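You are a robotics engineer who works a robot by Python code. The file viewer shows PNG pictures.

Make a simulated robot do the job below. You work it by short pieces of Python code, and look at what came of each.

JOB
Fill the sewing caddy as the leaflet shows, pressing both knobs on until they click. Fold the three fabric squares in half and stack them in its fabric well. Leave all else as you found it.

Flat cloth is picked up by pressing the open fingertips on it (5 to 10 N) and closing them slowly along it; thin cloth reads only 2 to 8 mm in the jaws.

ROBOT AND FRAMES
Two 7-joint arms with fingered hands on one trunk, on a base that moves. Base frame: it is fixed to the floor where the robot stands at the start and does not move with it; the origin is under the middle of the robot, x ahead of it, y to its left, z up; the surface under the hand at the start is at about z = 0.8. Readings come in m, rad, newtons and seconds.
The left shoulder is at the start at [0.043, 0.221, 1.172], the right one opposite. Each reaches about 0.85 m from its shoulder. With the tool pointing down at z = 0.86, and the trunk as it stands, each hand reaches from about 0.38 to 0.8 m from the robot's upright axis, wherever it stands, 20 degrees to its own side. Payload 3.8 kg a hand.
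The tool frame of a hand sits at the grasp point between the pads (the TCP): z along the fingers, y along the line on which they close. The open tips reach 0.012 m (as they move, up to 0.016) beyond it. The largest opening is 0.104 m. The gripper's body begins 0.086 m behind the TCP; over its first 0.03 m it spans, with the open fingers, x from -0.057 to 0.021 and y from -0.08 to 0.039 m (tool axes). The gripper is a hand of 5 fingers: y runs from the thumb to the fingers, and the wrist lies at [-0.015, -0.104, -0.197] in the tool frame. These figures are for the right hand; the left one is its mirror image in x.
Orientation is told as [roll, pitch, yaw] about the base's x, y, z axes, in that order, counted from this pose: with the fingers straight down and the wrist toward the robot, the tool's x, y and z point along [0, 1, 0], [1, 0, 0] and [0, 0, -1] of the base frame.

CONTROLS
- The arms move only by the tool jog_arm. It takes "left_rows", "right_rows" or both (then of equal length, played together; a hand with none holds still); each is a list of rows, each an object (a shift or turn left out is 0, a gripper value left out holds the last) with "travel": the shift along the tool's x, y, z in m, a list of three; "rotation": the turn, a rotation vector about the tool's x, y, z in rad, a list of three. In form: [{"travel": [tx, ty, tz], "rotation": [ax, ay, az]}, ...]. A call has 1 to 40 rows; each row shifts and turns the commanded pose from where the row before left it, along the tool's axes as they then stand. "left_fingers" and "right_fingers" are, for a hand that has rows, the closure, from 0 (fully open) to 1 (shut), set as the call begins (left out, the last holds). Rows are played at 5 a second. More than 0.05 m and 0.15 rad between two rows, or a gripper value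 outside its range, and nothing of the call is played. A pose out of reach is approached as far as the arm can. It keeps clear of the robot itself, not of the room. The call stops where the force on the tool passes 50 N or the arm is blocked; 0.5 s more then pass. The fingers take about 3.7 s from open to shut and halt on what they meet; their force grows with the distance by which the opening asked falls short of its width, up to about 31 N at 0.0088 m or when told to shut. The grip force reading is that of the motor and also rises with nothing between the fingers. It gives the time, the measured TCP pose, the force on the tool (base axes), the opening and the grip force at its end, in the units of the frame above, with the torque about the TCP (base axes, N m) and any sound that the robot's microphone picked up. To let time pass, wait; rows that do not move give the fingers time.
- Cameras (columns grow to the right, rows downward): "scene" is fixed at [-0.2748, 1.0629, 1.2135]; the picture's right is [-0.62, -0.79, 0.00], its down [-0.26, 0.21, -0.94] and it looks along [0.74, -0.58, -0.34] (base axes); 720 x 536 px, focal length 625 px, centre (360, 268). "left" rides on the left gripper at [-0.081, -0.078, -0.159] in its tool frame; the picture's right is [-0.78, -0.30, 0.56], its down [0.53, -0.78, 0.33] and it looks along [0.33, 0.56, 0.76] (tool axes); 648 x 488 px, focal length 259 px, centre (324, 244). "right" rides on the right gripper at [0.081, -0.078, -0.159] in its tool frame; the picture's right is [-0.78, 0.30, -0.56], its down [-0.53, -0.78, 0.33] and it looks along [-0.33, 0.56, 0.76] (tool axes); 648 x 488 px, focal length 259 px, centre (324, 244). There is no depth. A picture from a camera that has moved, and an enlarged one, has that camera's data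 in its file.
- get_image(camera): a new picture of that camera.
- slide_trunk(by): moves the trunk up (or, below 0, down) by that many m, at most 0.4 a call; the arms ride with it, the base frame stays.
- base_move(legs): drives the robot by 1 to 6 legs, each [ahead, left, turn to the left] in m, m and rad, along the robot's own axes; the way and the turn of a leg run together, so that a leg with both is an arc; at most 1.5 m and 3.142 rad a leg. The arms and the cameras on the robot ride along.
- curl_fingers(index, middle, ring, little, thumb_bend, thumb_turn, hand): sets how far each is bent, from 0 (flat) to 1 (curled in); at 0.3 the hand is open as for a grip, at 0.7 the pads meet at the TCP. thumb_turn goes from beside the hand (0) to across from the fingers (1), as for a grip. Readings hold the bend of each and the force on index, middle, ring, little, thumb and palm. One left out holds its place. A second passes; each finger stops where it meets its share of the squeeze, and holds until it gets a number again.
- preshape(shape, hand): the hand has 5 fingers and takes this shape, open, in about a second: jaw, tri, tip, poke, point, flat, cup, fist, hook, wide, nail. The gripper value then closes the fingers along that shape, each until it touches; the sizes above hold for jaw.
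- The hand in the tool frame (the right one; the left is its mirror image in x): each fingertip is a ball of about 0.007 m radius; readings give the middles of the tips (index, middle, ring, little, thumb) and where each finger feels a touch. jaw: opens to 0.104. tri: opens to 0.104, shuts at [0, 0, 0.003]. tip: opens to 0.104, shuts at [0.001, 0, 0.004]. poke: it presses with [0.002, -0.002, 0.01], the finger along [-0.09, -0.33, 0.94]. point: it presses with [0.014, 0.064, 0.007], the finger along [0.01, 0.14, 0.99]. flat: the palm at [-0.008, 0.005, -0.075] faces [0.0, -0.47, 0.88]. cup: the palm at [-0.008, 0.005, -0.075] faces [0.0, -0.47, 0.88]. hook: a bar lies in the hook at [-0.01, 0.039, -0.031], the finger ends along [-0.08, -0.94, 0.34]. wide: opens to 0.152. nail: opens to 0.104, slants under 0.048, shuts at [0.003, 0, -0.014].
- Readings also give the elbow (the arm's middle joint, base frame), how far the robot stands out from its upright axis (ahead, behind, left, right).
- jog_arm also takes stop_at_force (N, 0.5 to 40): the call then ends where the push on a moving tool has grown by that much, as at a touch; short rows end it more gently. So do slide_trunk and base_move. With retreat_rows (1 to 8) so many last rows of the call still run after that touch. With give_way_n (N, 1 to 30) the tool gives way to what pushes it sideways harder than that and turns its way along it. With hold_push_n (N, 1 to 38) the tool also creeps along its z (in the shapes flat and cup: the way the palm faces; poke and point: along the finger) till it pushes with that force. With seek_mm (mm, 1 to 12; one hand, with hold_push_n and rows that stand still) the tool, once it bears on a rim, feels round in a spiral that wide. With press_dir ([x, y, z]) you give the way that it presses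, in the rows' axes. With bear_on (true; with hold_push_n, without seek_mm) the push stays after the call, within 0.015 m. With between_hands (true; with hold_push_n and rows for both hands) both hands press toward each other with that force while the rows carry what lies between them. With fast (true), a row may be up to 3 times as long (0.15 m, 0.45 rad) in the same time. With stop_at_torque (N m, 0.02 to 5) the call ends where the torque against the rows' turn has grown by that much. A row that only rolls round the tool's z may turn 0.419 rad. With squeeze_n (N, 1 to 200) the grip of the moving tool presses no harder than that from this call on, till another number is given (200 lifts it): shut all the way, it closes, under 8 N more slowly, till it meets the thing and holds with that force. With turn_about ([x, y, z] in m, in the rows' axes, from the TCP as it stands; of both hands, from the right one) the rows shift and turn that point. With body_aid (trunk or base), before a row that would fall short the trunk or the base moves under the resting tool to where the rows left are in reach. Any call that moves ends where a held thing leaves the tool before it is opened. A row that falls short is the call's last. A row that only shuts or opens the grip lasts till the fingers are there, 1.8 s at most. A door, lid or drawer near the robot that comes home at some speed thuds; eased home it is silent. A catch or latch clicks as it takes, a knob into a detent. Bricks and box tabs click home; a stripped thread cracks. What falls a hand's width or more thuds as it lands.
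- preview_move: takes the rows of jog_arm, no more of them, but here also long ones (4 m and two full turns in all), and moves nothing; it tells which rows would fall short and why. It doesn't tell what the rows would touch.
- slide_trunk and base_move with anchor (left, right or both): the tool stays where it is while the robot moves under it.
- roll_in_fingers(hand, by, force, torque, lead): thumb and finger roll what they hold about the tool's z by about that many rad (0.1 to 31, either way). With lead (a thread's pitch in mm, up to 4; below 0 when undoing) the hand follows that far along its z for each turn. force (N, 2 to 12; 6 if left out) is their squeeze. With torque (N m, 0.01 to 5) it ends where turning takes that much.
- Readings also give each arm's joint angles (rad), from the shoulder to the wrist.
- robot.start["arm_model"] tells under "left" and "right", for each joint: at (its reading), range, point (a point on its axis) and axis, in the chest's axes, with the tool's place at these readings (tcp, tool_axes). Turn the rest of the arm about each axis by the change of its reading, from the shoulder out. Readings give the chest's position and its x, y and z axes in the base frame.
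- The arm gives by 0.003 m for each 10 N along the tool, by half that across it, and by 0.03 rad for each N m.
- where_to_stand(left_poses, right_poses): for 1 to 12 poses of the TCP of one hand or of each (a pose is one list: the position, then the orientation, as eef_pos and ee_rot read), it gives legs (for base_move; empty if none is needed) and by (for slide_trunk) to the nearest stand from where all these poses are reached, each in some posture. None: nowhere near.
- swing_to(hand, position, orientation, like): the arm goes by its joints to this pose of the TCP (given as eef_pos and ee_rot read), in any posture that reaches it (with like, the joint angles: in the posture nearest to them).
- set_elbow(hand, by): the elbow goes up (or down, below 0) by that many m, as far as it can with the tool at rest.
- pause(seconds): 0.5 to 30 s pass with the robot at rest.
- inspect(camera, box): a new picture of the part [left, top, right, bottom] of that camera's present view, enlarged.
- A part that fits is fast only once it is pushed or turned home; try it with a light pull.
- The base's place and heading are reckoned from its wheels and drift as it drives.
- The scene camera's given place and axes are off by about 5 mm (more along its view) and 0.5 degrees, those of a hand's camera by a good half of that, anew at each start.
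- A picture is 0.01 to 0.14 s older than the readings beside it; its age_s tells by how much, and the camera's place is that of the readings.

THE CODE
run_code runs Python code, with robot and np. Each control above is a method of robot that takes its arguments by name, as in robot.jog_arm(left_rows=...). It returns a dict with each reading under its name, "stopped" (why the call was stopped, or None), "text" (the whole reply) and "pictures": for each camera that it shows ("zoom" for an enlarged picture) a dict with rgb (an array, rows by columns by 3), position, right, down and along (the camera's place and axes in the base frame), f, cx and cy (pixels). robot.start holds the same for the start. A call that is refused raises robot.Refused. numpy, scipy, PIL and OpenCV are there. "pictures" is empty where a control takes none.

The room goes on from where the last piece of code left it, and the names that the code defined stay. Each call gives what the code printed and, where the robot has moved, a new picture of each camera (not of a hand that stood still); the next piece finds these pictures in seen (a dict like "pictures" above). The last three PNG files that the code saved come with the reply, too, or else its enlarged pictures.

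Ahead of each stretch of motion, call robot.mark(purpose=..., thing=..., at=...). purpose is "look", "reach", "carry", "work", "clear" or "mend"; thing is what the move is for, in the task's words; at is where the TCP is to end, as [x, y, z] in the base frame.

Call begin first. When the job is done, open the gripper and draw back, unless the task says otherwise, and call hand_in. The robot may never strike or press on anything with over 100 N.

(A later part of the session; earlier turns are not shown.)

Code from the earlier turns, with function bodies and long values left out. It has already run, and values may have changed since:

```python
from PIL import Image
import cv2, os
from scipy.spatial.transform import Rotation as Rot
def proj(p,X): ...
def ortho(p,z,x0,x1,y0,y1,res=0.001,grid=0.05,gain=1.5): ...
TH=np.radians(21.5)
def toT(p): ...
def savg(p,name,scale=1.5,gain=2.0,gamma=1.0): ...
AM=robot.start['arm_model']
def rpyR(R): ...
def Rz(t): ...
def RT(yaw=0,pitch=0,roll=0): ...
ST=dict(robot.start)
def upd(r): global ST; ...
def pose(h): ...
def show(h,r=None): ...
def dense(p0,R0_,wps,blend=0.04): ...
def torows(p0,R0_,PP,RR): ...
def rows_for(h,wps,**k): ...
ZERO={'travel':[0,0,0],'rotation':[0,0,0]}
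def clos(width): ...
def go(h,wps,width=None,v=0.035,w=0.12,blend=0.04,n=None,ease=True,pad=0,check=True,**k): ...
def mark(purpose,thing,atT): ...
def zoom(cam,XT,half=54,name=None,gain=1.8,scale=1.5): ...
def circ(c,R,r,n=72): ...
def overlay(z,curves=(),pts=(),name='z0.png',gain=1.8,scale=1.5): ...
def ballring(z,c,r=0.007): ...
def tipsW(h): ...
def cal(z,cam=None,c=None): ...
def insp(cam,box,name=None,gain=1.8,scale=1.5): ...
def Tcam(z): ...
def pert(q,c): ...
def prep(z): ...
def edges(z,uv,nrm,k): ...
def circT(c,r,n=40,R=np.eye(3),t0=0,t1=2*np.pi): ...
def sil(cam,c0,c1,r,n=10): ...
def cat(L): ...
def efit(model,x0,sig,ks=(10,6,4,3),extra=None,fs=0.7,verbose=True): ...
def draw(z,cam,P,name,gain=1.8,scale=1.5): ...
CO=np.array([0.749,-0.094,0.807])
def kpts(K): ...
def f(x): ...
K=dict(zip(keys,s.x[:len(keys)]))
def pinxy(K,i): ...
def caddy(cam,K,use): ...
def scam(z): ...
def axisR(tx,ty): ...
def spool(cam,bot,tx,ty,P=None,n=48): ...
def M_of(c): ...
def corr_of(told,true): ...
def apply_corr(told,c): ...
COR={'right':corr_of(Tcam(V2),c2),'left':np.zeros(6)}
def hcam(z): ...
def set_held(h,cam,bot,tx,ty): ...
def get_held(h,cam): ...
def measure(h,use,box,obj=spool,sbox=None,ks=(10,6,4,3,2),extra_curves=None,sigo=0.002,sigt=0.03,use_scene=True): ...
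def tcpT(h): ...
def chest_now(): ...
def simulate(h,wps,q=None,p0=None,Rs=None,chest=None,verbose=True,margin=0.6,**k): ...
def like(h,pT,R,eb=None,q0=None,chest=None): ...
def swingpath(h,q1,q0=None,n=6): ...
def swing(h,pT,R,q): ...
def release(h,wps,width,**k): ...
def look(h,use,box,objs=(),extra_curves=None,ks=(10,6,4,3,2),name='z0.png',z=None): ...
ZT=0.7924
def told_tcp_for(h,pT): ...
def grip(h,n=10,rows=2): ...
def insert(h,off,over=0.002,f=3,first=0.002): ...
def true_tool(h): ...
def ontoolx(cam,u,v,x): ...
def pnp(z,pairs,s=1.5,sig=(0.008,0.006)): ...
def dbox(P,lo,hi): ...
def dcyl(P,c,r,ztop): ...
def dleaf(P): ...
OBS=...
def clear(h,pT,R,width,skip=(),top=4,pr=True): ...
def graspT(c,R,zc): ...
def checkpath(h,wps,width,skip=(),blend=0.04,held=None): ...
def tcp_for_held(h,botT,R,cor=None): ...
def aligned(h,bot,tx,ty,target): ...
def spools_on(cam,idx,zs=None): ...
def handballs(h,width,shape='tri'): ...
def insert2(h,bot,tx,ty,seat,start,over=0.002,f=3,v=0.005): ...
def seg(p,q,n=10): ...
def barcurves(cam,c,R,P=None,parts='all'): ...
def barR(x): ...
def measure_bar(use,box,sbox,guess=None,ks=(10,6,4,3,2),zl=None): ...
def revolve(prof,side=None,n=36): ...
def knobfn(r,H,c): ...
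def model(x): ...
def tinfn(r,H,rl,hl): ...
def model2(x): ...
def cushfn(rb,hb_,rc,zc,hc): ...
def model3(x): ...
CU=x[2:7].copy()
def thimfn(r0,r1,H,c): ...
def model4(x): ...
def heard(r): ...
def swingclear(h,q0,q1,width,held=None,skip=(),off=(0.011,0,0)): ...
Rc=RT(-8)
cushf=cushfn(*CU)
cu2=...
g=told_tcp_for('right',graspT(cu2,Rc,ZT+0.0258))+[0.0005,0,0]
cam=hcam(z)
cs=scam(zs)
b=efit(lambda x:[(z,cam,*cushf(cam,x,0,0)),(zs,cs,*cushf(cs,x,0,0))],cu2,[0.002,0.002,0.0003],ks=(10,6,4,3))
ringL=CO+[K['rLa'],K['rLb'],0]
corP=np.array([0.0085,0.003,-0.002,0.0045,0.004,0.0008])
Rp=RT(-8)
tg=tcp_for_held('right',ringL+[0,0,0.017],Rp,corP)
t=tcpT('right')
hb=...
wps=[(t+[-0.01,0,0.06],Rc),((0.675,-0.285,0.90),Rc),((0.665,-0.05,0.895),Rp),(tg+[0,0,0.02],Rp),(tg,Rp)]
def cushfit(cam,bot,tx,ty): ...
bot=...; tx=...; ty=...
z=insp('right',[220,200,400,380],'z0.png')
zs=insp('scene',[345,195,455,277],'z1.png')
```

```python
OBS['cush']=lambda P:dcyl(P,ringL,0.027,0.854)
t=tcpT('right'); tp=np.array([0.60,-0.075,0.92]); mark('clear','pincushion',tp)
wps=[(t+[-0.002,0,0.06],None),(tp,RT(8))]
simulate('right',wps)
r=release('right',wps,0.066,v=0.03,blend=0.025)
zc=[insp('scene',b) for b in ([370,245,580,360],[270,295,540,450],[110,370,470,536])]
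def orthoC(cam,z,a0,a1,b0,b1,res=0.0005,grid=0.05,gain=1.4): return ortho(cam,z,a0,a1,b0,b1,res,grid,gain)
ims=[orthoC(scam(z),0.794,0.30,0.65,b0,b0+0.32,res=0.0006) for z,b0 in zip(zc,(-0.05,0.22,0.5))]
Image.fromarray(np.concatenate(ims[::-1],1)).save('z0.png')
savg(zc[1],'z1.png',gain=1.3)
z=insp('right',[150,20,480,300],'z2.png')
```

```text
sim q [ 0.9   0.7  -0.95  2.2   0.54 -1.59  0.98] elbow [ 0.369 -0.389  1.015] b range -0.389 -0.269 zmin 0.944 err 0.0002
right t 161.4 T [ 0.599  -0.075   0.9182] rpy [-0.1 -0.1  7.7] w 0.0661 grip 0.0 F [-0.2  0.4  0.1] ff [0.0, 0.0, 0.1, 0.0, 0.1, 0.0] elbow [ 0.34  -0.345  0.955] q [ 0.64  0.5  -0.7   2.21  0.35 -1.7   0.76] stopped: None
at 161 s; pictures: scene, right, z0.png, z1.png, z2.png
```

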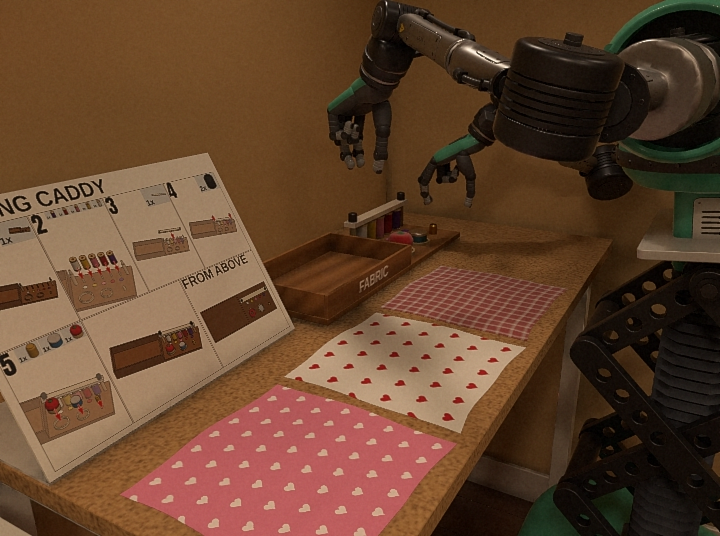

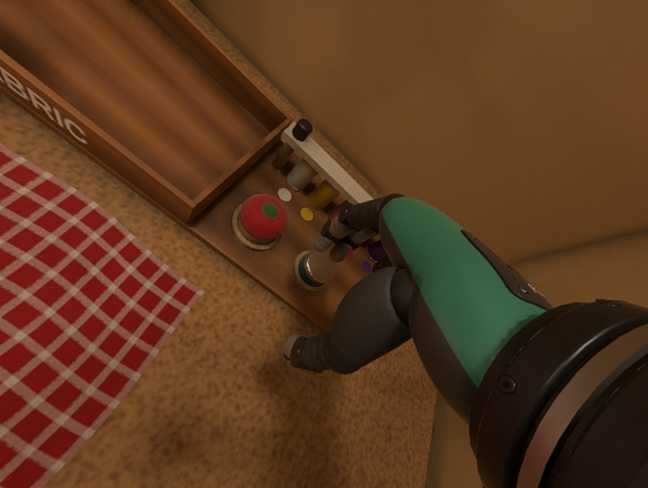

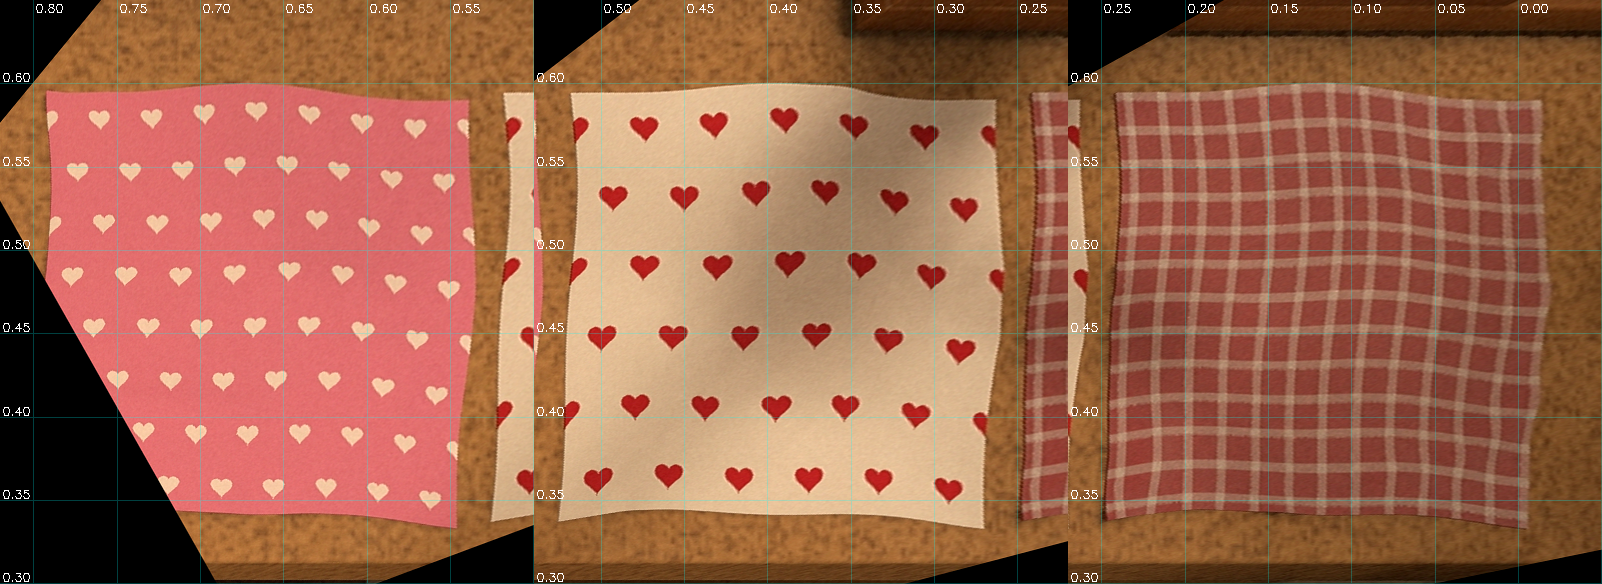

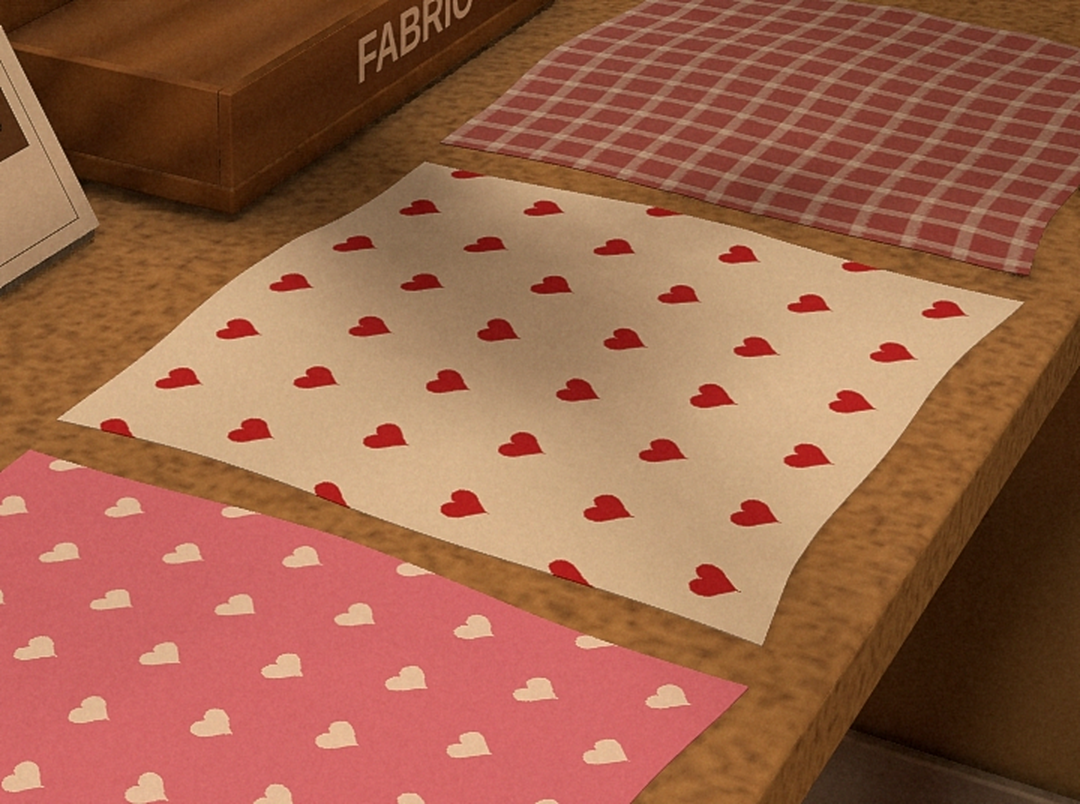

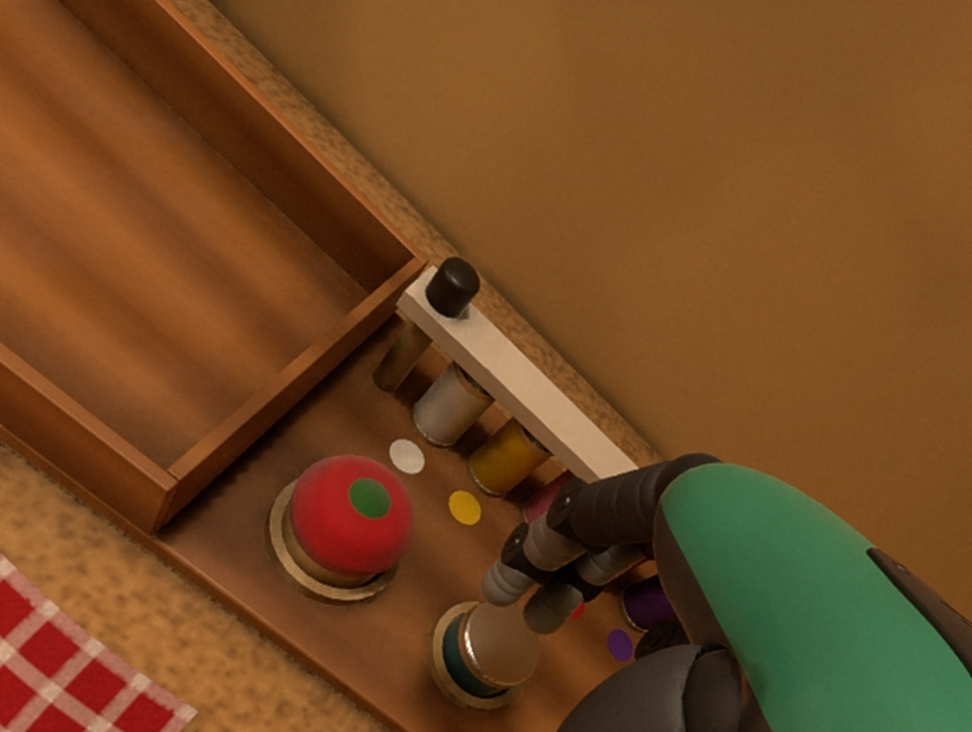

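```python
mark('reach','checked fabric square',(0.46,0.01,0.81))
r=upd(robot.base_move(legs=[[-0.055,0.16,0.0]])); print(ST['robot x, y, heading'],toT(np.r_[ST['robot x, y, heading'][:2],0]),ST['stopped']); show('right'); show('left')
```

```text
[0.0322, 0.1851, 0.378] [0.0978 0.1604 0.    ] None
right t 163.5 T [0.5462 0.0852 0.9188] rpy [-0.2 -0.1  7.8] w 0.0661 grip 0.1 F [-0.4  0.1  0.1] ff [0.0, 0.0, 0.0, 0.0, 0.1, 0.0] elbow [ 0.289 -0.186  0.955] q [ 0.64  0.5  -0.7   2.21  0.35 -1.7   0.75] stopped: None
left t 163.5 T [0.5572 0.4114 1.049 ] rpy [ -0.3  -0.1 -25. ] w 0.0441 grip 0.0 F [ 0.4  0.3 -0.1] ff [0.1, 0.1, 0.0, 0.0, 0.0, 0.0] elbow [0.215 0.664 1.172] q [ 1.51  1.41 -1.15  2.14  1.48 -1.17  0.33] stopped: None
at 164 s; pictures: scene, right, left
```

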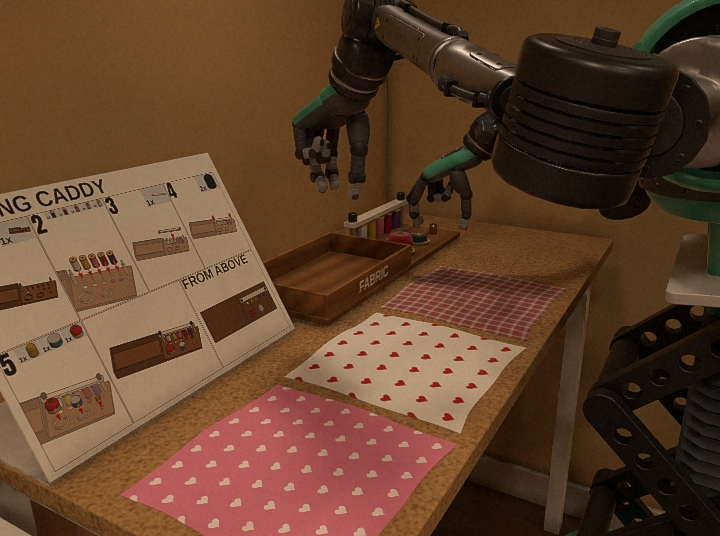

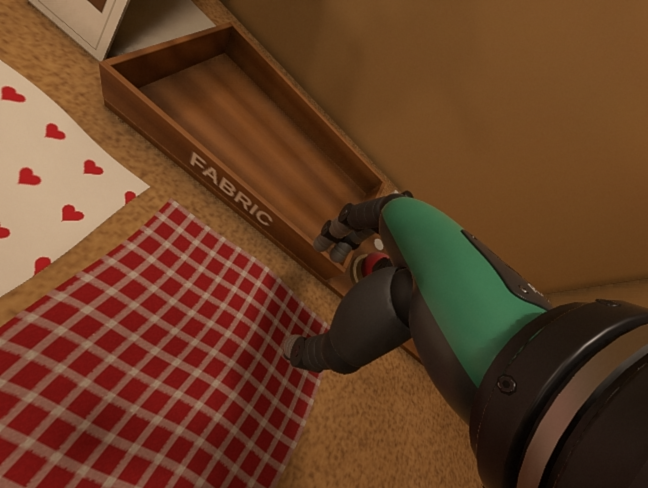

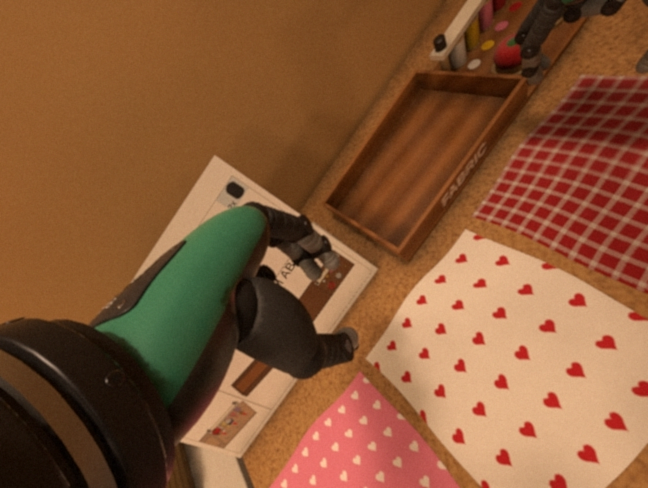

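```python
print(COR)
show('left'); show('right')
for c in ['scene','left','right']:
    r=robot.get_image(camera=c)
    from PIL import Image
    Image.fromarray(r['pictures'][c]['rgb']).resize((int(r['pictures'][c]['rgb'].shape[1]*1.5),int(r['pictures'][c]['rgb'].shape[0]*1.5)),Image.LANCZOS).save(f'/tmp/now_{c}.png')
```

```text
{'right': array([ 0.0088,  0.0012, -0.0021,  0.0037,  0.0055,  0.0007]), 'left': array([ 0.0011, -0.0052, -0.0066, -0.0044, -0.0093, -0.0066])}
left t 163.5 T [0.5572 0.4114 1.049 ] rpy [ -0.3  -0.1 -25. ] w 0.0441 grip 0.0 F [ 0.4  0.3 -0.1] ff [0.1, 0.1, 0.0, 0.0, 0.0, 0.0] elbow [0.215 0.664 1.172] q [ 1.51  1.41 -1.15  2.14  1.48 -1.17  0.33] stopped: None
right t 163.5 T [0.5462 0.0852 0.9188] rpy [-0.2 -0.1  7.8] w 0.0661 grip 0.1 F [-0.4  0.1  0.1] ff [0.0, 0.0, 0.0, 0.0, 0.1, 0.0] elbow [ 0.289 -0.186  0.955] q [ 0.64  0.5  -0.7   2.21  0.35 -1.7   0.75] stopped: None
at 164 s; pictures: now_scene.png, now_left.png, now_right.png
```

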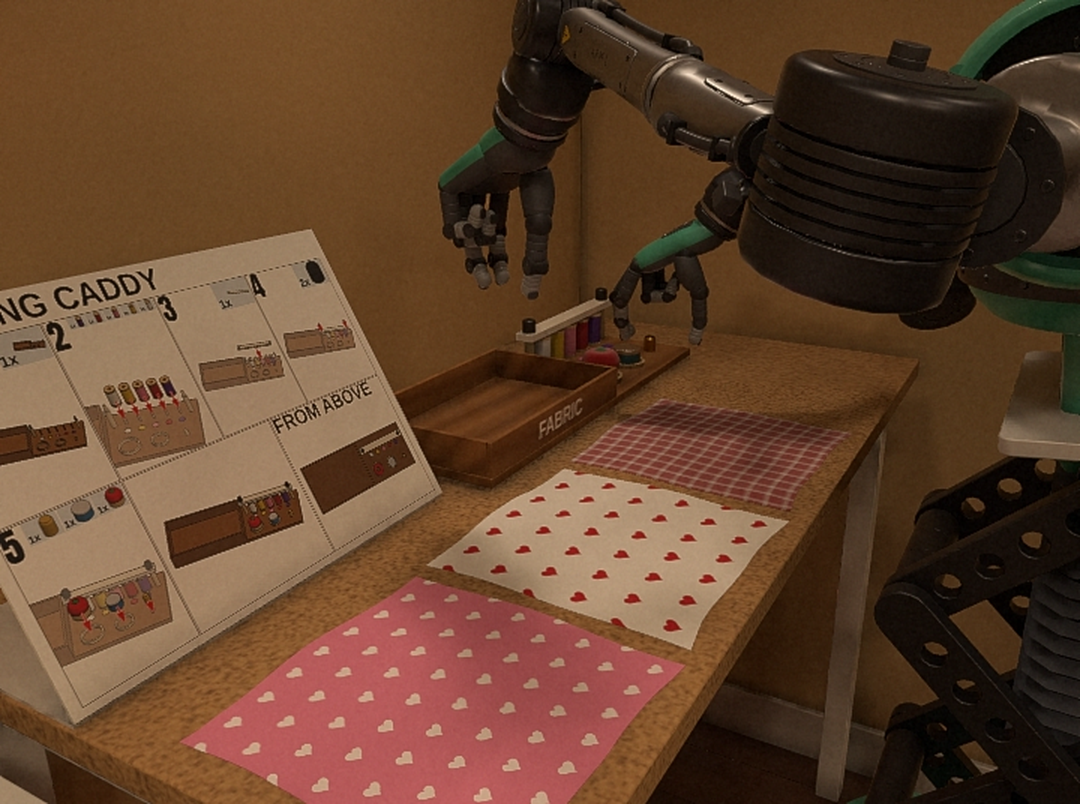

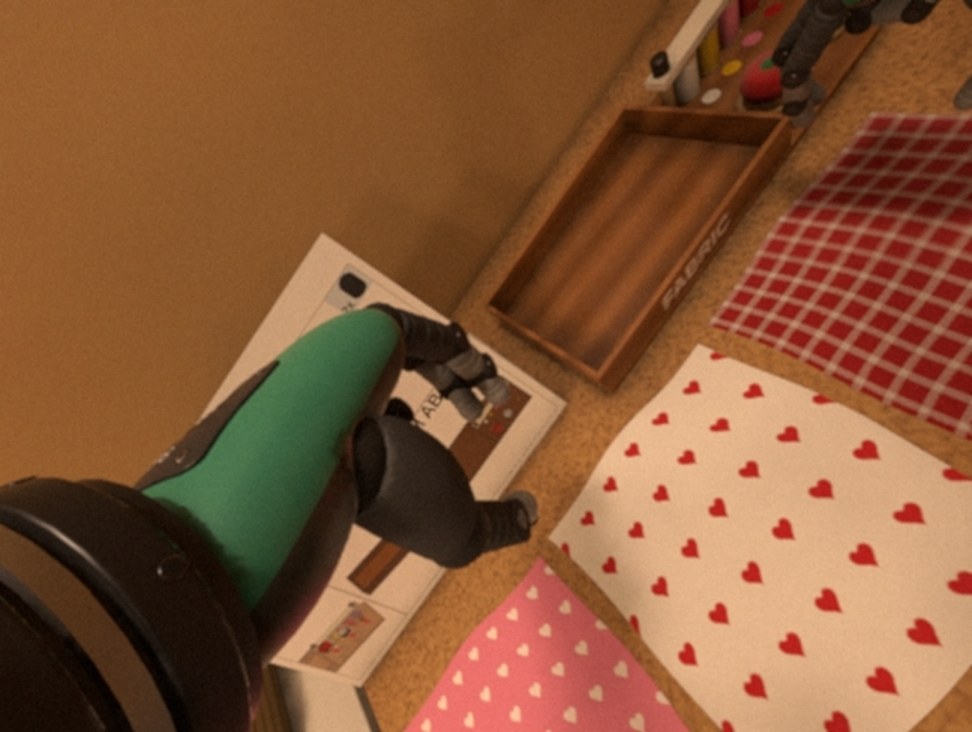

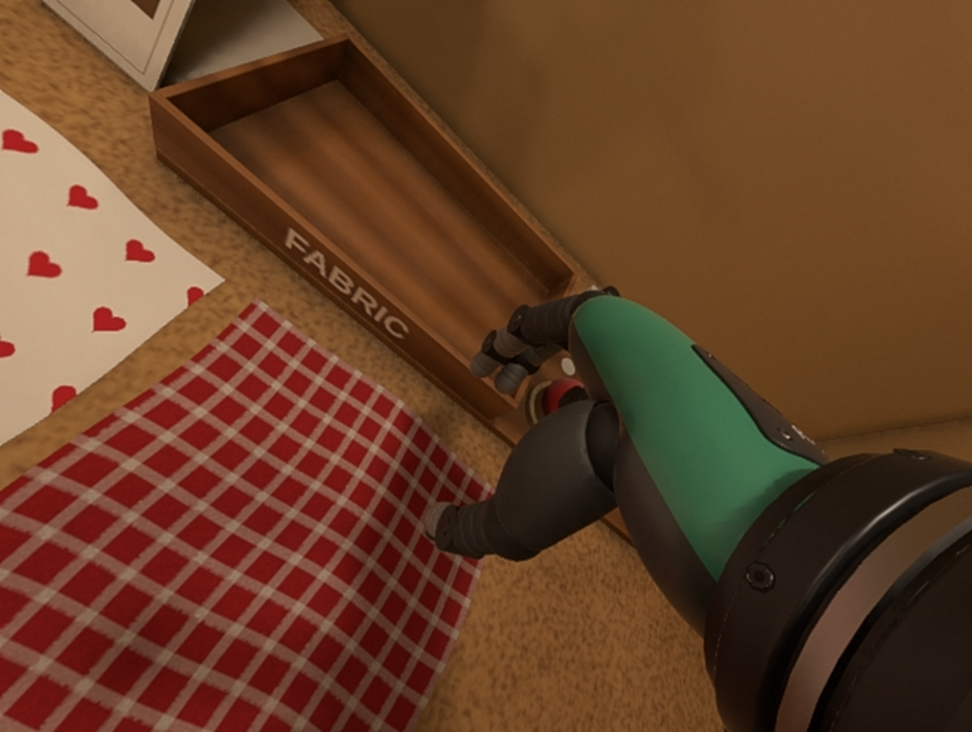

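```python
zr=insp('right',[80,0,420,300],'zr.png',gain=1.8)
zl=insp('left',[300,20,620,270],'zl.png',gain=1.3)
W=[(0.635,0.042,0.848),(0.635,0.351,0.848),(0.8225,0.351,0.848),(0.8225,0.042,0.848),(0.635,0.351,ZT),(0.635,0.042,ZT)]
for z in (zr,zl):
    print(z['rgb'].shape)
    for X in W: print(X,(proj(hcam(z),np.array(X))*1.5).round(1))
```

```text
(488, 648, 3)
(0.635, 0.042, 0.848) [711.  655.1]
(0.635, 0.351, 0.848) [103.8 133.6]
(0.8225, 0.351, 0.848) [427.6  41.6]
(0.8225, 0.042, 0.848) [812.7 441.7]
(0.635, 0.351, 0.7924) [120.1 248.7]
(0.635, 0.042, 0.7924) [649.9 681.1]
(488, 648, 3)
(0.635, 0.042, 0.848) [659.4 199.6]
(0.635, 0.351, 0.848) [283.8 711.5]
(0.8225, 0.351, 0.848) [ 70.7 567.3]
(0.8225, 0.042, 0.848) [345.7 177.5]
(0.635, 0.351, 0.7924) [319.2 739.9]
(0.635, 0.042, 0.7924) [658.1 281.3]
at 164 s; pictures: zr.png, zl.png
```

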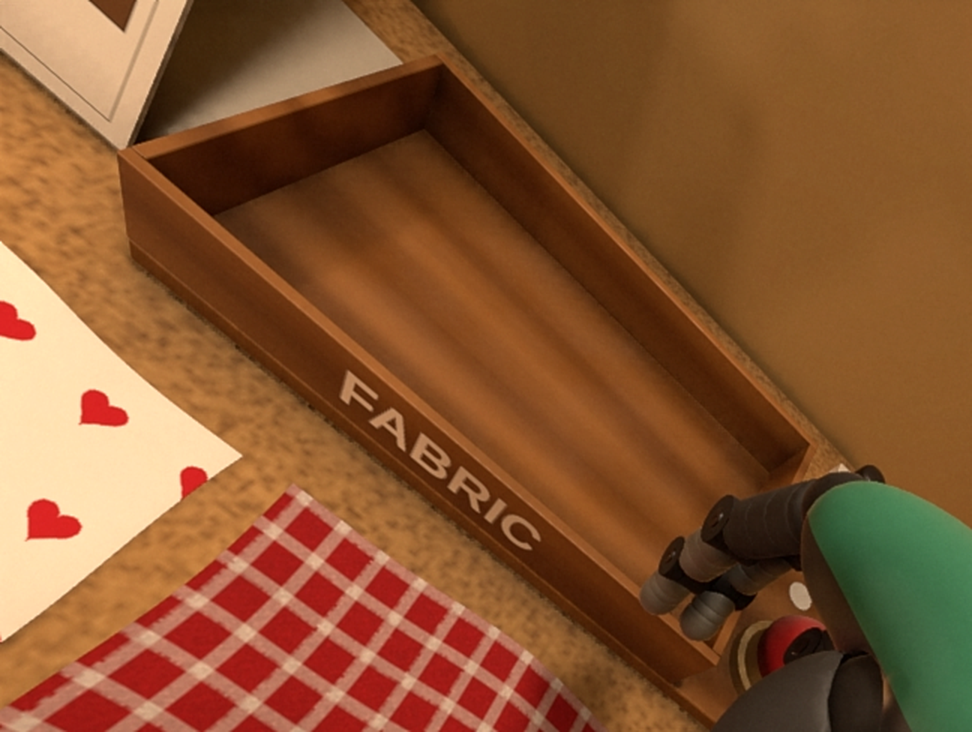

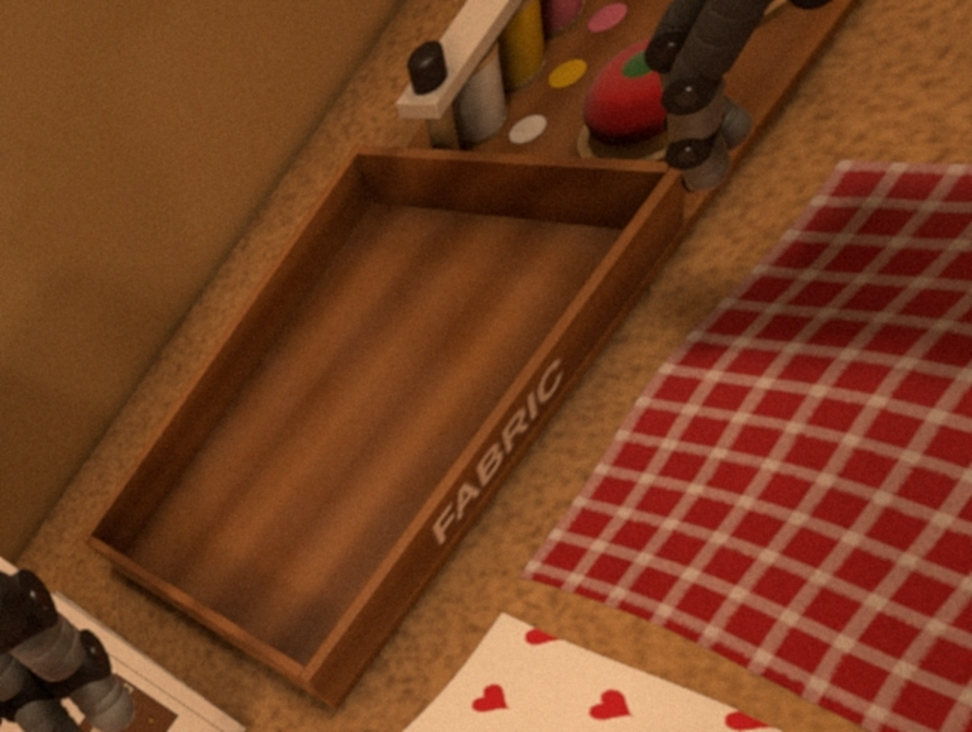

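```python
cr=pnp(zr,[(W[0],716,666),(W[1],117,153),(W[2],439,55),(W[3],812,443),(W[4],132,258)])
cl=pnp(zl,[(W[0],679,168),(W[1],306,684),(W[2],88,540),(W[3],358,148),(W[4],333,707)])
for h in('left','right'):
    print(h,true_tool(h)[0]-tcpT(h), np.degrees(Rot.from_matrix(true_tool(h)[1]@(Rz(-TH)@pose(h)[1]).T).as_rotvec()))
fl=insp('left',[0,0,648,488]); fr=insp('right',[0,0,648,488]); fs=insp('scene',[0,200,720,536])
A=ortho(hcam(fl),ZT+0.002,0.28,0.66,-0.08,0.86,res=0.001,gain=1.3)
B=ortho(hcam(fr),ZT+0.002,0.28,0.66,-0.08,0.86,res=0.001,gain=1.6)
C=ortho(scam(fs),ZT+0.002,0.28,0.66,-0.08,0.86,res=0.001,gain=1.6)
Image.fromarray(np.concatenate([A,B,C],0)).save('o.png')
```

```text
pnp res 6.1 [0.0088 0.0072 0.0008 0.0007 0.0066 0.0004]
pnp res 3.3 [ 0.0043  0.0072  0.0039  0.0114  0.0117 -0.0009]
left [0.0025 0.0089 0.0032] [ 0.6542  0.6712 -0.0523]
right [0.0078 0.0073 0.0002] [0.0378 0.3784 0.0228]
at 164 s; pictures: o.png
```

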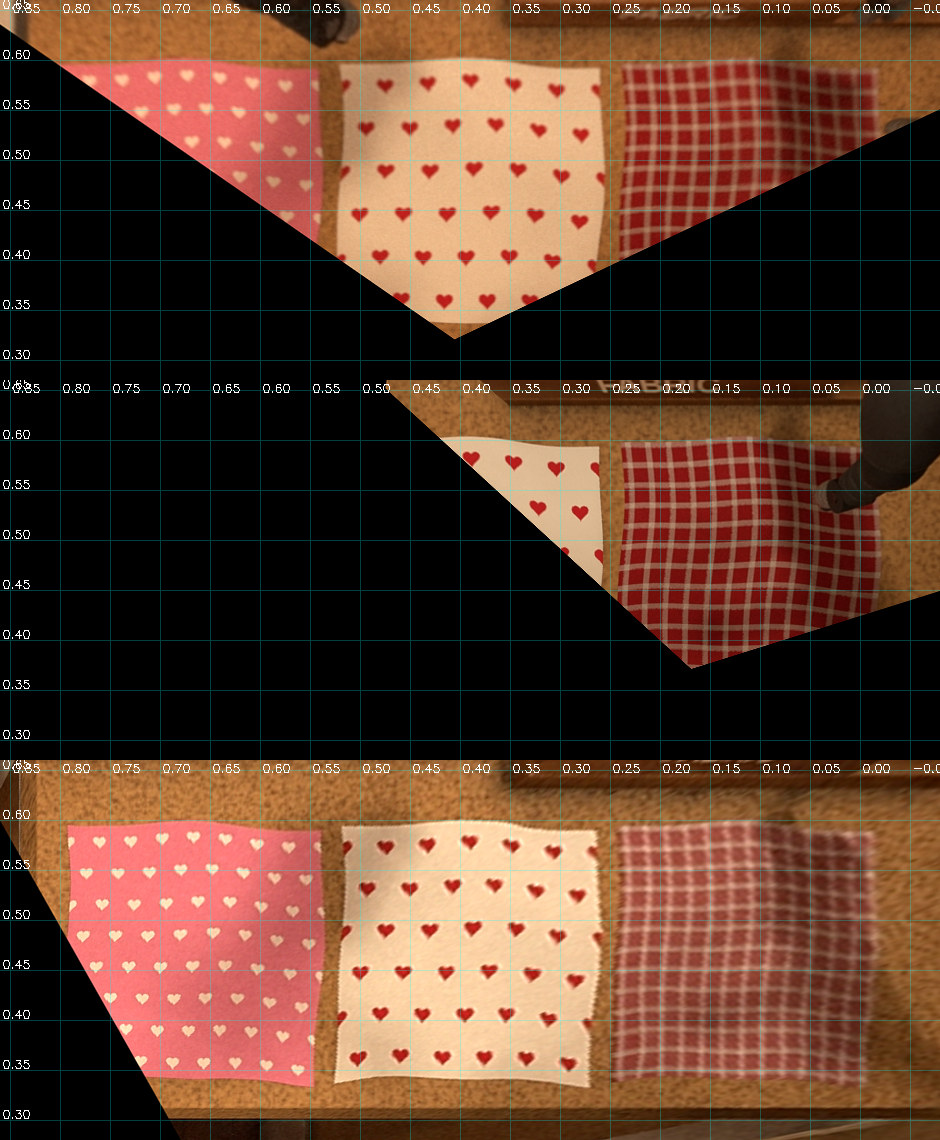

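```python
print(ST['left_fingertips'],ST['right_fingertips'])
def rows2(wl,wr,n=None,**k):
    if n is None: n=max(len(rows_for('left',wl,**k)),len(rows_for('right',wr,**k)))
    return rows_for('left',wl,n=n,**k),rows_for('right',wr,n=n,**k)
for yw in (0,6,12):
    wl=[((0.465,0.213,0.87),RT(-yw)),((0.465,0.213,0.81),RT(-yw))]
    wr=[((0.457,0.005,0.87),RT(yw)),((0.457,0.005,0.81),RT(yw))]
    L,Rr=rows2(wl,wr)
    print(yw,len(L),robot.preview_move(left_rows=L,right_rows=Rr)['text'])
    simulate('left',wl); simulate('right',wr)
print(AM['left']['range'])
```

```text
[[-0.0081, 0.0292, 0.0042], [0.0095, 0.0292, 0.0046], [0.0258, -0.0062, -0.0554], [0.0362, -0.0088, -0.061], [0.0004, -0.0297, 0.0032]] [[0.0098, 0.0403, 0.0045], [-0.0079, 0.0403, 0.0039], [-0.0246, -0.0079, -0.0546], [-0.0366, -0.0074, -0.062], [0.0002, -0.0425, 0.0023]]
0 12 every row is in reach
left fingertips at the last pose, as now bent (base frame): [[0.385, 0.37, 0.806], [0.378, 0.387, 0.806], [0.339, 0.389, 0.865], [0.333, 0.398, 0.871], [0.327, 0.357, 0.807]]
right fingertips at the last pose, as now bent (base frame): [[0.458, 0.195, 0.806], [0.464, 0.179, 0.806], [0.426, 0.146, 0.865], [0.43, 0.135, 0.872], [0.385, 0.156, 0.807]]
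sim q [ 1.35  0.7  -1.85  2.27  0.4  -1.47  1.76] elbow [0.364 0.548 1.085] b range 0.548 0.666 zmin 1.085 err 0.0001
sim q [ 0.48  1.08 -1.01  2.42  0.22 -1.34  1.26] elbow [ 0.208 -0.305  1.029] b range -0.309 -0.191 zmin 0.958 err 0.0001
6 12 every row is in reach
left fingertips at the last pose, as now bent (base frame): [[0.385, 0.367, 0.806], [0.38, 0.384, 0.806], [0.341, 0.39, 0.865], [0.337, 0.4, 0.871], [0.326, 0.36, 0.807]]
right fingertips at the last pose, as now bent (base frame): [[0.455, 0.198, 0.806], [0.463, 0.183, 0.806], [0.429, 0.146, 0.865], [0.433, 0.136, 0.872], [0.386, 0.152, 0.807]]
sim q [ 1.21  0.77 -1.72  2.28  0.34 -1.42  1.57] elbow [0.342 0.563 1.063] b range 0.563 0.666 zmin 1.063 err 0.0001
sim q [ 0.41  1.1  -0.93  2.42  0.26 -1.25  1.13] elbow [ 0.197 -0.309  1.03 ] b range -0.313 -0.192 zmin 0.958 err 0.0001
12 12 every row is in reach
left fingertips at the last pose, as now bent (base frame): [[0.385, 0.364, 0.806], [0.382, 0.381, 0.806], [0.344, 0.391, 0.865], [0.34, 0.402, 0.871], [0.325, 0.363, 0.807]]
right fingertips at the last pose, as now bent (base frame): [[0.452, 0.201, 0.806], [0.461, 0.187, 0.806], [0.432, 0.147, 0.865], [0.437, 0.137, 0.872], [0.389, 0.148, 0.807]]
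sim q [ 1.11  0.81 -1.62  2.29  0.32 -1.35  1.41] elbow [0.325 0.573 1.05 ] b range 0.573 0.666 zmin 1.05 err 0.0001
sim q [ 0.35  1.12 -0.86  2.41  0.31 -1.16  1.01] elbow [ 0.189 -0.313  1.034] b range -0.317 -0.192 zmin 0.958 err 0.0001
[[-1.15192, 2.96706], [-0.40143, 2.56563], [-2.56563, 2.56563], [0.03491, 2.51327], [-2.86234, 2.86234], [-2.00713, 2.00713], [-3.00197, 3.00197]]
at 164 s; pictures: scene
```

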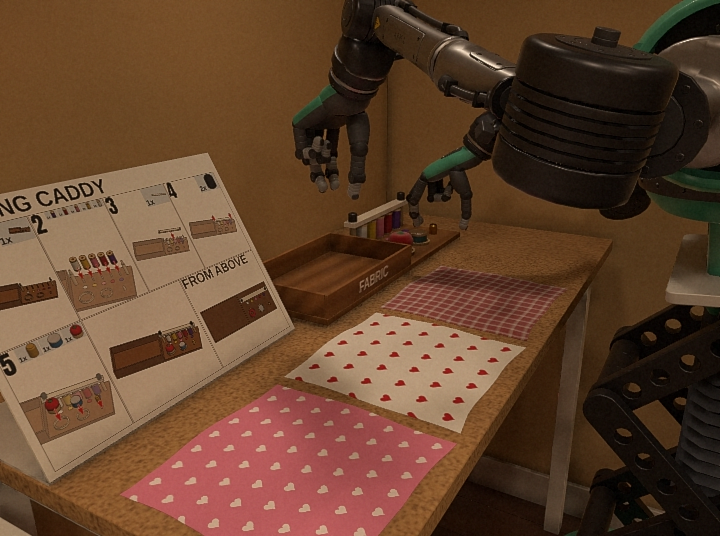

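```python
print(chest_now())
RL=RT(-6,1.5); RRt=RT(6,1.5)
def seq(b0,b1,R,a0):
    return [((a0,b0,0.87),R),((a0,b0,0.81),R),((a0+0.005,b0,0.88),R),((a0+0.06,b0+0.2*(b1-b0),0.96),R),((0.60,b0+0.6*(b1-b0),0.995),R),((0.795,b1,0.99),R),((0.795,b1,0.93),R),((0.68,b1,0.84),R)]
wl=seq(0.213,0.293,RL,0.465); wr=seq(0.005,0.085,RRt,0.457)
for k in range(2,9):
    simulate('left',wl[:k]); simulate('right',wr[:k])
L,Rr=rows2(wl,wr,n=40,blend=0.005)
print(robot.preview_move(left_rows=L,right_rows=Rr)['text'])
```

```text
(array([0.0319, 0.1862, 1.1772]), array([[ 0.9258, -0.363 ,  0.1053],
       [ 0.3606,  0.9318,  0.0421],
       [-0.1134, -0.0011,  0.9935]]))
sim q [ 1.19  0.77 -1.72  2.29  0.3  -1.43  1.58] elbow [0.34  0.564 1.06 ] b range 0.564 0.666 zmin 1.06 err 0.0001
sim q [ 0.37  1.1  -0.92  2.43  0.21 -1.23  1.14] elbow [ 0.192 -0.31   1.03 ] b range -0.314 -0.192 zmin 0.958 err 0.0001
sim q [ 1.36  0.79 -1.65  2.39  0.52 -1.51  1.55] elbow [0.353 0.568 1.098] b range 0.565 0.666 zmin 1.065 err 0.0001
sim q [ 0.49  1.13 -0.8   2.54  0.43 -1.38  1.1 ] elbow [ 0.208 -0.315  1.047] b range -0.315 -0.192 zmin 0.958 err 0.0002
sim q [ 1.63  0.84 -1.58  2.31  0.85 -1.44  1.42] elbow [0.356 0.579 1.16 ] b range 0.565 0.666 zmin 1.065 err 0.0001
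sim q [ 0.9   0.99 -0.85  2.41  0.72 -1.55  1.03] elbow [ 0.277 -0.292  1.061] b range -0.314 -0.192 zmin 0.958 err 0.0001
sim q [ 1.68  0.86 -1.52  2.08  0.98 -1.33  1.18] elbow [0.351 0.584 1.174] b range 0.565 0.666 zmin 1.065 err 0.0001
sim q [ 1.31  0.82 -1.11  2.08  0.85 -1.5   1.01] elbow [ 0.345 -0.255  1.104] b range -0.314 -0.192 zmin 0.958 err 0.0001
sim q [ 1.66  0.5  -1.5   1.15  1.15 -1.06  0.64] elbow [0.409 0.495 1.169] b range 0.495 0.666 zmin 1.065 err 0.0001
sim q [ 1.5   0.32 -1.2   1.07  0.89 -1.2   0.62] elbow [ 0.42  -0.126  1.132] b range -0.314 -0.126 zmin 0.958 err 0.0001
sim q [ 1.58  0.49 -1.54  1.14  1.09 -0.96  0.68] elbow [0.409 0.493 1.145] b range 0.493 0.666 zmin 1.065 err 0.0
sim q [ 1.42  0.32 -1.24  1.06  0.84 -1.1   0.65] elbow [ 0.415 -0.125  1.107] b range -0.314 -0.125 zmin 0.958 err 0.0
sim q [ 1.43  0.76 -1.64  1.67  0.75 -0.96  1.1 ] elbow [0.363 0.561 1.112] b range 0.495 0.666 zmin 1.065 err 0.0001
sim q [ 1.19  0.58 -1.33  1.61  0.6  -1.14  1.01] elbow [ 0.367 -0.198  1.055] b range -0.314 -0.126 zmin 0.958 err 0.0001
right hand would fall short: row 6, 12 (row 6: joint 4 at its end (1 is at the shoulder); short by 0.006 m and 0.0 rad; another posture of the arm reaches the last pose; with body_aid the robot looks for a place from which the rows are in reach)
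left fingertips at the last pose, as now bent (base frame): [[0.556, 0.52, 0.837], [0.551, 0.538, 0.837], [0.511, 0.543, 0.895], [0.506, 0.553, 0.901], [0.497, 0.513, 0.837]]
right fingertips at the last pose, as now bent (base frame): [[0.633, 0.354, 0.837], [0.641, 0.339, 0.837], [0.606, 0.302, 0.895], [0.61, 0.291, 0.902], [0.565, 0.308, 0.836]]
at 164 s; pictures: scene
```

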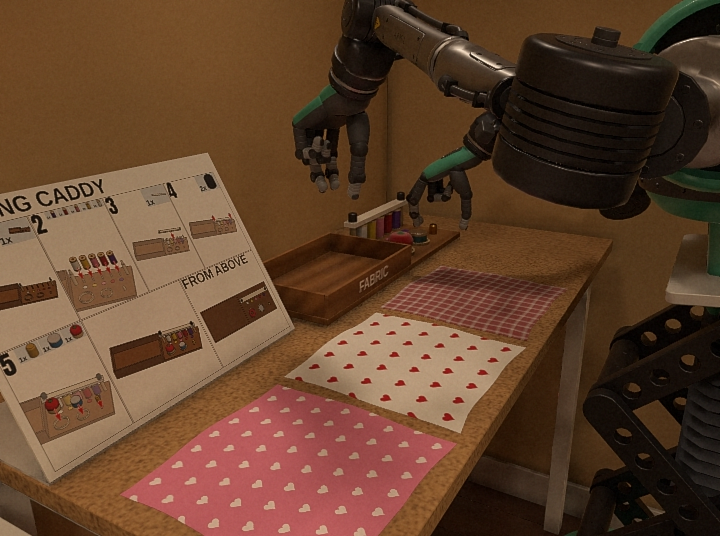

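```python
def go2(wl,wr,wd=None,pad=0,check=True,n=None,v=0.035,w=0.12,blend=0.04,ease=True,pre=0,**k):
    L,Rr=rows2(wl,wr,n=n,v=v,w=w,blend=blend,ease=ease); L=[ZERO]*pre+L+[ZERO]*pad; Rr=[ZERO]*pre+Rr+[ZERO]*pad
    if check:
        pr=robot.preview_move(left_rows=L,right_rows=Rr)
        if 'every row is in reach' not in pr['text']:
            print('PREVIEW:',pr['text']); raise RuntimeError('not in reach')
    a=dict(left_rows=L,right_rows=Rr)
    if wd is not None: a.update(left_fingers=clos(wd),right_fingers=clos(wd))
    r=upd(robot.jog_arm(**a,**k)); show('left'); show('right'); heard(r); return r
wl=[((0.466,0.214,0.88),RL),((0.465,0.213,0.83),RL)]
wr=[((0.475,0.008,0.86),RRt),((0.457,0.003,0.83),RRt)]
checkpath('left',wl,0.05); checkpath('right',wr,0.066)
mark('reach','checked fabric square',(0.461,0.108,0.83))
r=go2(wl,wr,wd=0.05)
print(ST['left_fingertips'],ST['right_fingertips'])
```

```text
path clearance [('well front', 0.1068, [0.465, 0.213, 0.83]), ('well left', 0.1362, [0.503, 0.294, 0.949]), ('leaflet', 0.179, [0.544, 0.383, 1.025]), ('well right', 0.1941, [0.465, 0.213, 0.83])]
path clearance [('well front', 0.0681, [0.537, 0.075, 0.911]), ('well right', 0.0719, [0.525, 0.062, 0.901]), ('cush', 0.1037, [0.509, 0.045, 0.888]), ('tin', 0.1607, [0.476, 0.011, 0.859])]
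left t 166.5 T [0.4648 0.2121 0.8302] rpy [ 0.1 -1.5 -5.9] w 0.0486 grip 0.1 F [0.2 0.3 0.4] ff [0.0, 0.1, 0.1, 0.0, 0.1, 0.1] elbow [0.332 0.566 1.052] q [ 1.13  0.78 -1.61  2.33  0.32 -1.48  1.51] stopped: None
right t 166.5 T [0.4567 0.002  0.8299] rpy [ 0.3 -1.2  6. ] w 0.0502 grip 0.1 F [-0.4  0.1  0.1] ff [0.1, 0.0, 0.1, 0.0, 0.0, 0.1] elbow [ 0.154 -0.286  0.986] q [ 0.07  0.93 -0.55  2.47  0.23 -1.32  0.9 ] stopped: None
[]
[[-0.0081, 0.0305, 0.0032], [0.0083, 0.0319, 0.0041], [0.0258, -0.0062, -0.0554], [0.0362, -0.0088, -0.061], [0.0001, -0.0332, 0.0026]] [[0.0083, 0.0322, 0.0034], [-0.0088, 0.0326, 0.0034], [-0.0246, -0.0079, -0.0546], [-0.0373, -0.0078, -0.0616], [-0.0001, -0.0327, 0.0029]]
at 167 s; pictures: scene, right, left
```

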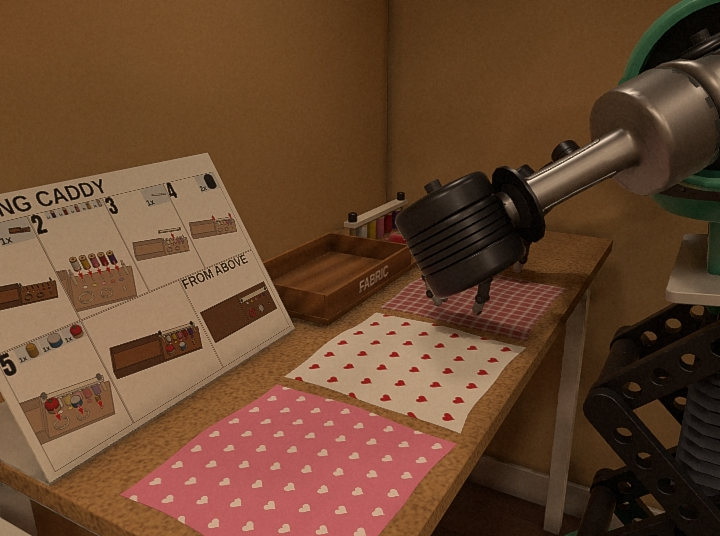

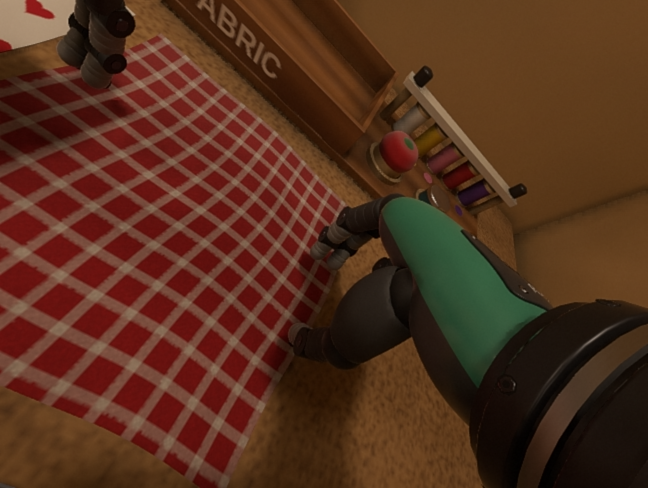

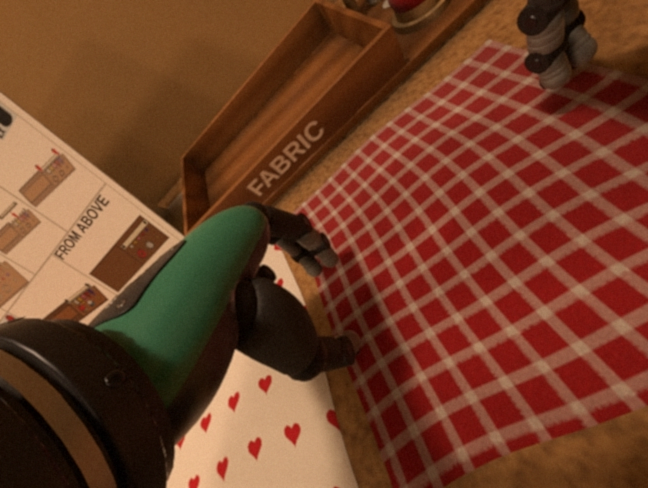

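```python
fl=insp('left',[0,0,648,488]); fr=insp('right',[0,0,648,488])
def orthomark(z,h,zz,a0,a1,b0,b1,res=0.0005,gain=1.5,cam=None):
    cam=cam or hcam(z); im=ortho(cam,zz,a0,a1,b0,b1,res=res,grid=0.02,gain=gain)
    for hh in('left','right'):
        p,R=true_tool(hh)
        for t in [[0,0,0]]+[ST[hh+'_fingertips'][i] for i in(0,1,4)]:
            q=p+R@np.array(t); cv2.circle(im,(int((b1-q[1])/res),int((a1-q[0])/res)),4,(0,255,0),-1)
    return im
A=orthomark(fl,'left',ZT+0.002,0.31,0.66,-0.04,0.28); B=orthomark(fr,'right',ZT+0.002,0.31,0.66,-0.04,0.28,gain=2)
Image.fromarray(np.concatenate([A,B],1)).save('o.png')
print(true_tool('left')[0],true_tool('right')[0])
```

```text
[0.4673 0.221  0.8339] [0.4645 0.0093 0.8301]
at 167 s; pictures: o.png
```

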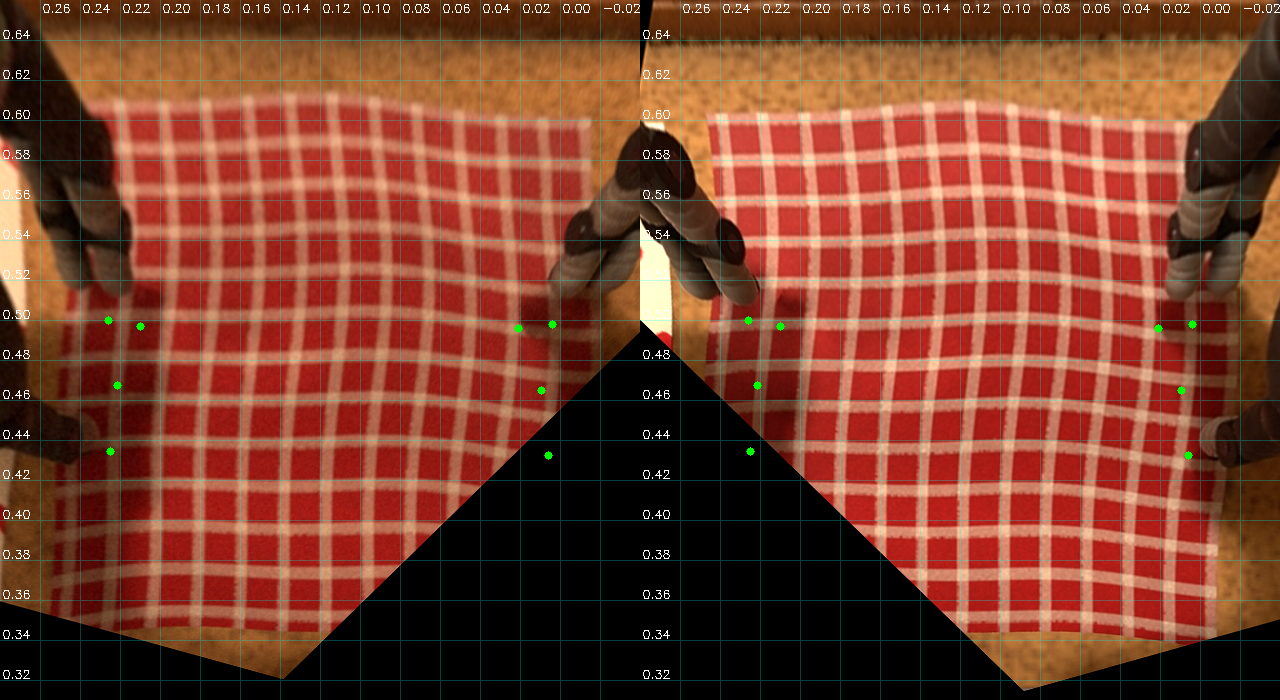

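```python
ims=[]
for h,box in(('left',[270,220,420,400]),('right',[230,200,380,380])):
    z=insp(h,box); cam=hcam(z); p,R=true_tool(h)
    a=np.clip(z['rgb'].astype(float)*(1.5 if h=='left' else 2.4),0,255).astype(np.uint8)
    for i in(0,1,4):
        q=p+R@np.array(ST[h+'_fingertips'][i]); uv=proj(cam,q); d=(q-cam['position'])@cam['along']
        cv2.circle(a,(int(uv[0]),int(uv[1])),int(cam['f']*0.007/d),(0,255,0),1)
    ims.append(a)
Image.fromarray(np.concatenate(ims,1)).save('f.png')
A=orthomark(fl,'left',ZT+0.008,0.31,0.66,-0.04,0.28); B=orthomark(fr,'right',ZT+0.006,0.31,0.66,-0.04,0.28,gain=2)
Image.fromarray(np.concatenate([A,B],1)).save('o.png')
```

```text
at 167 s; pictures: f.png, o.png
```

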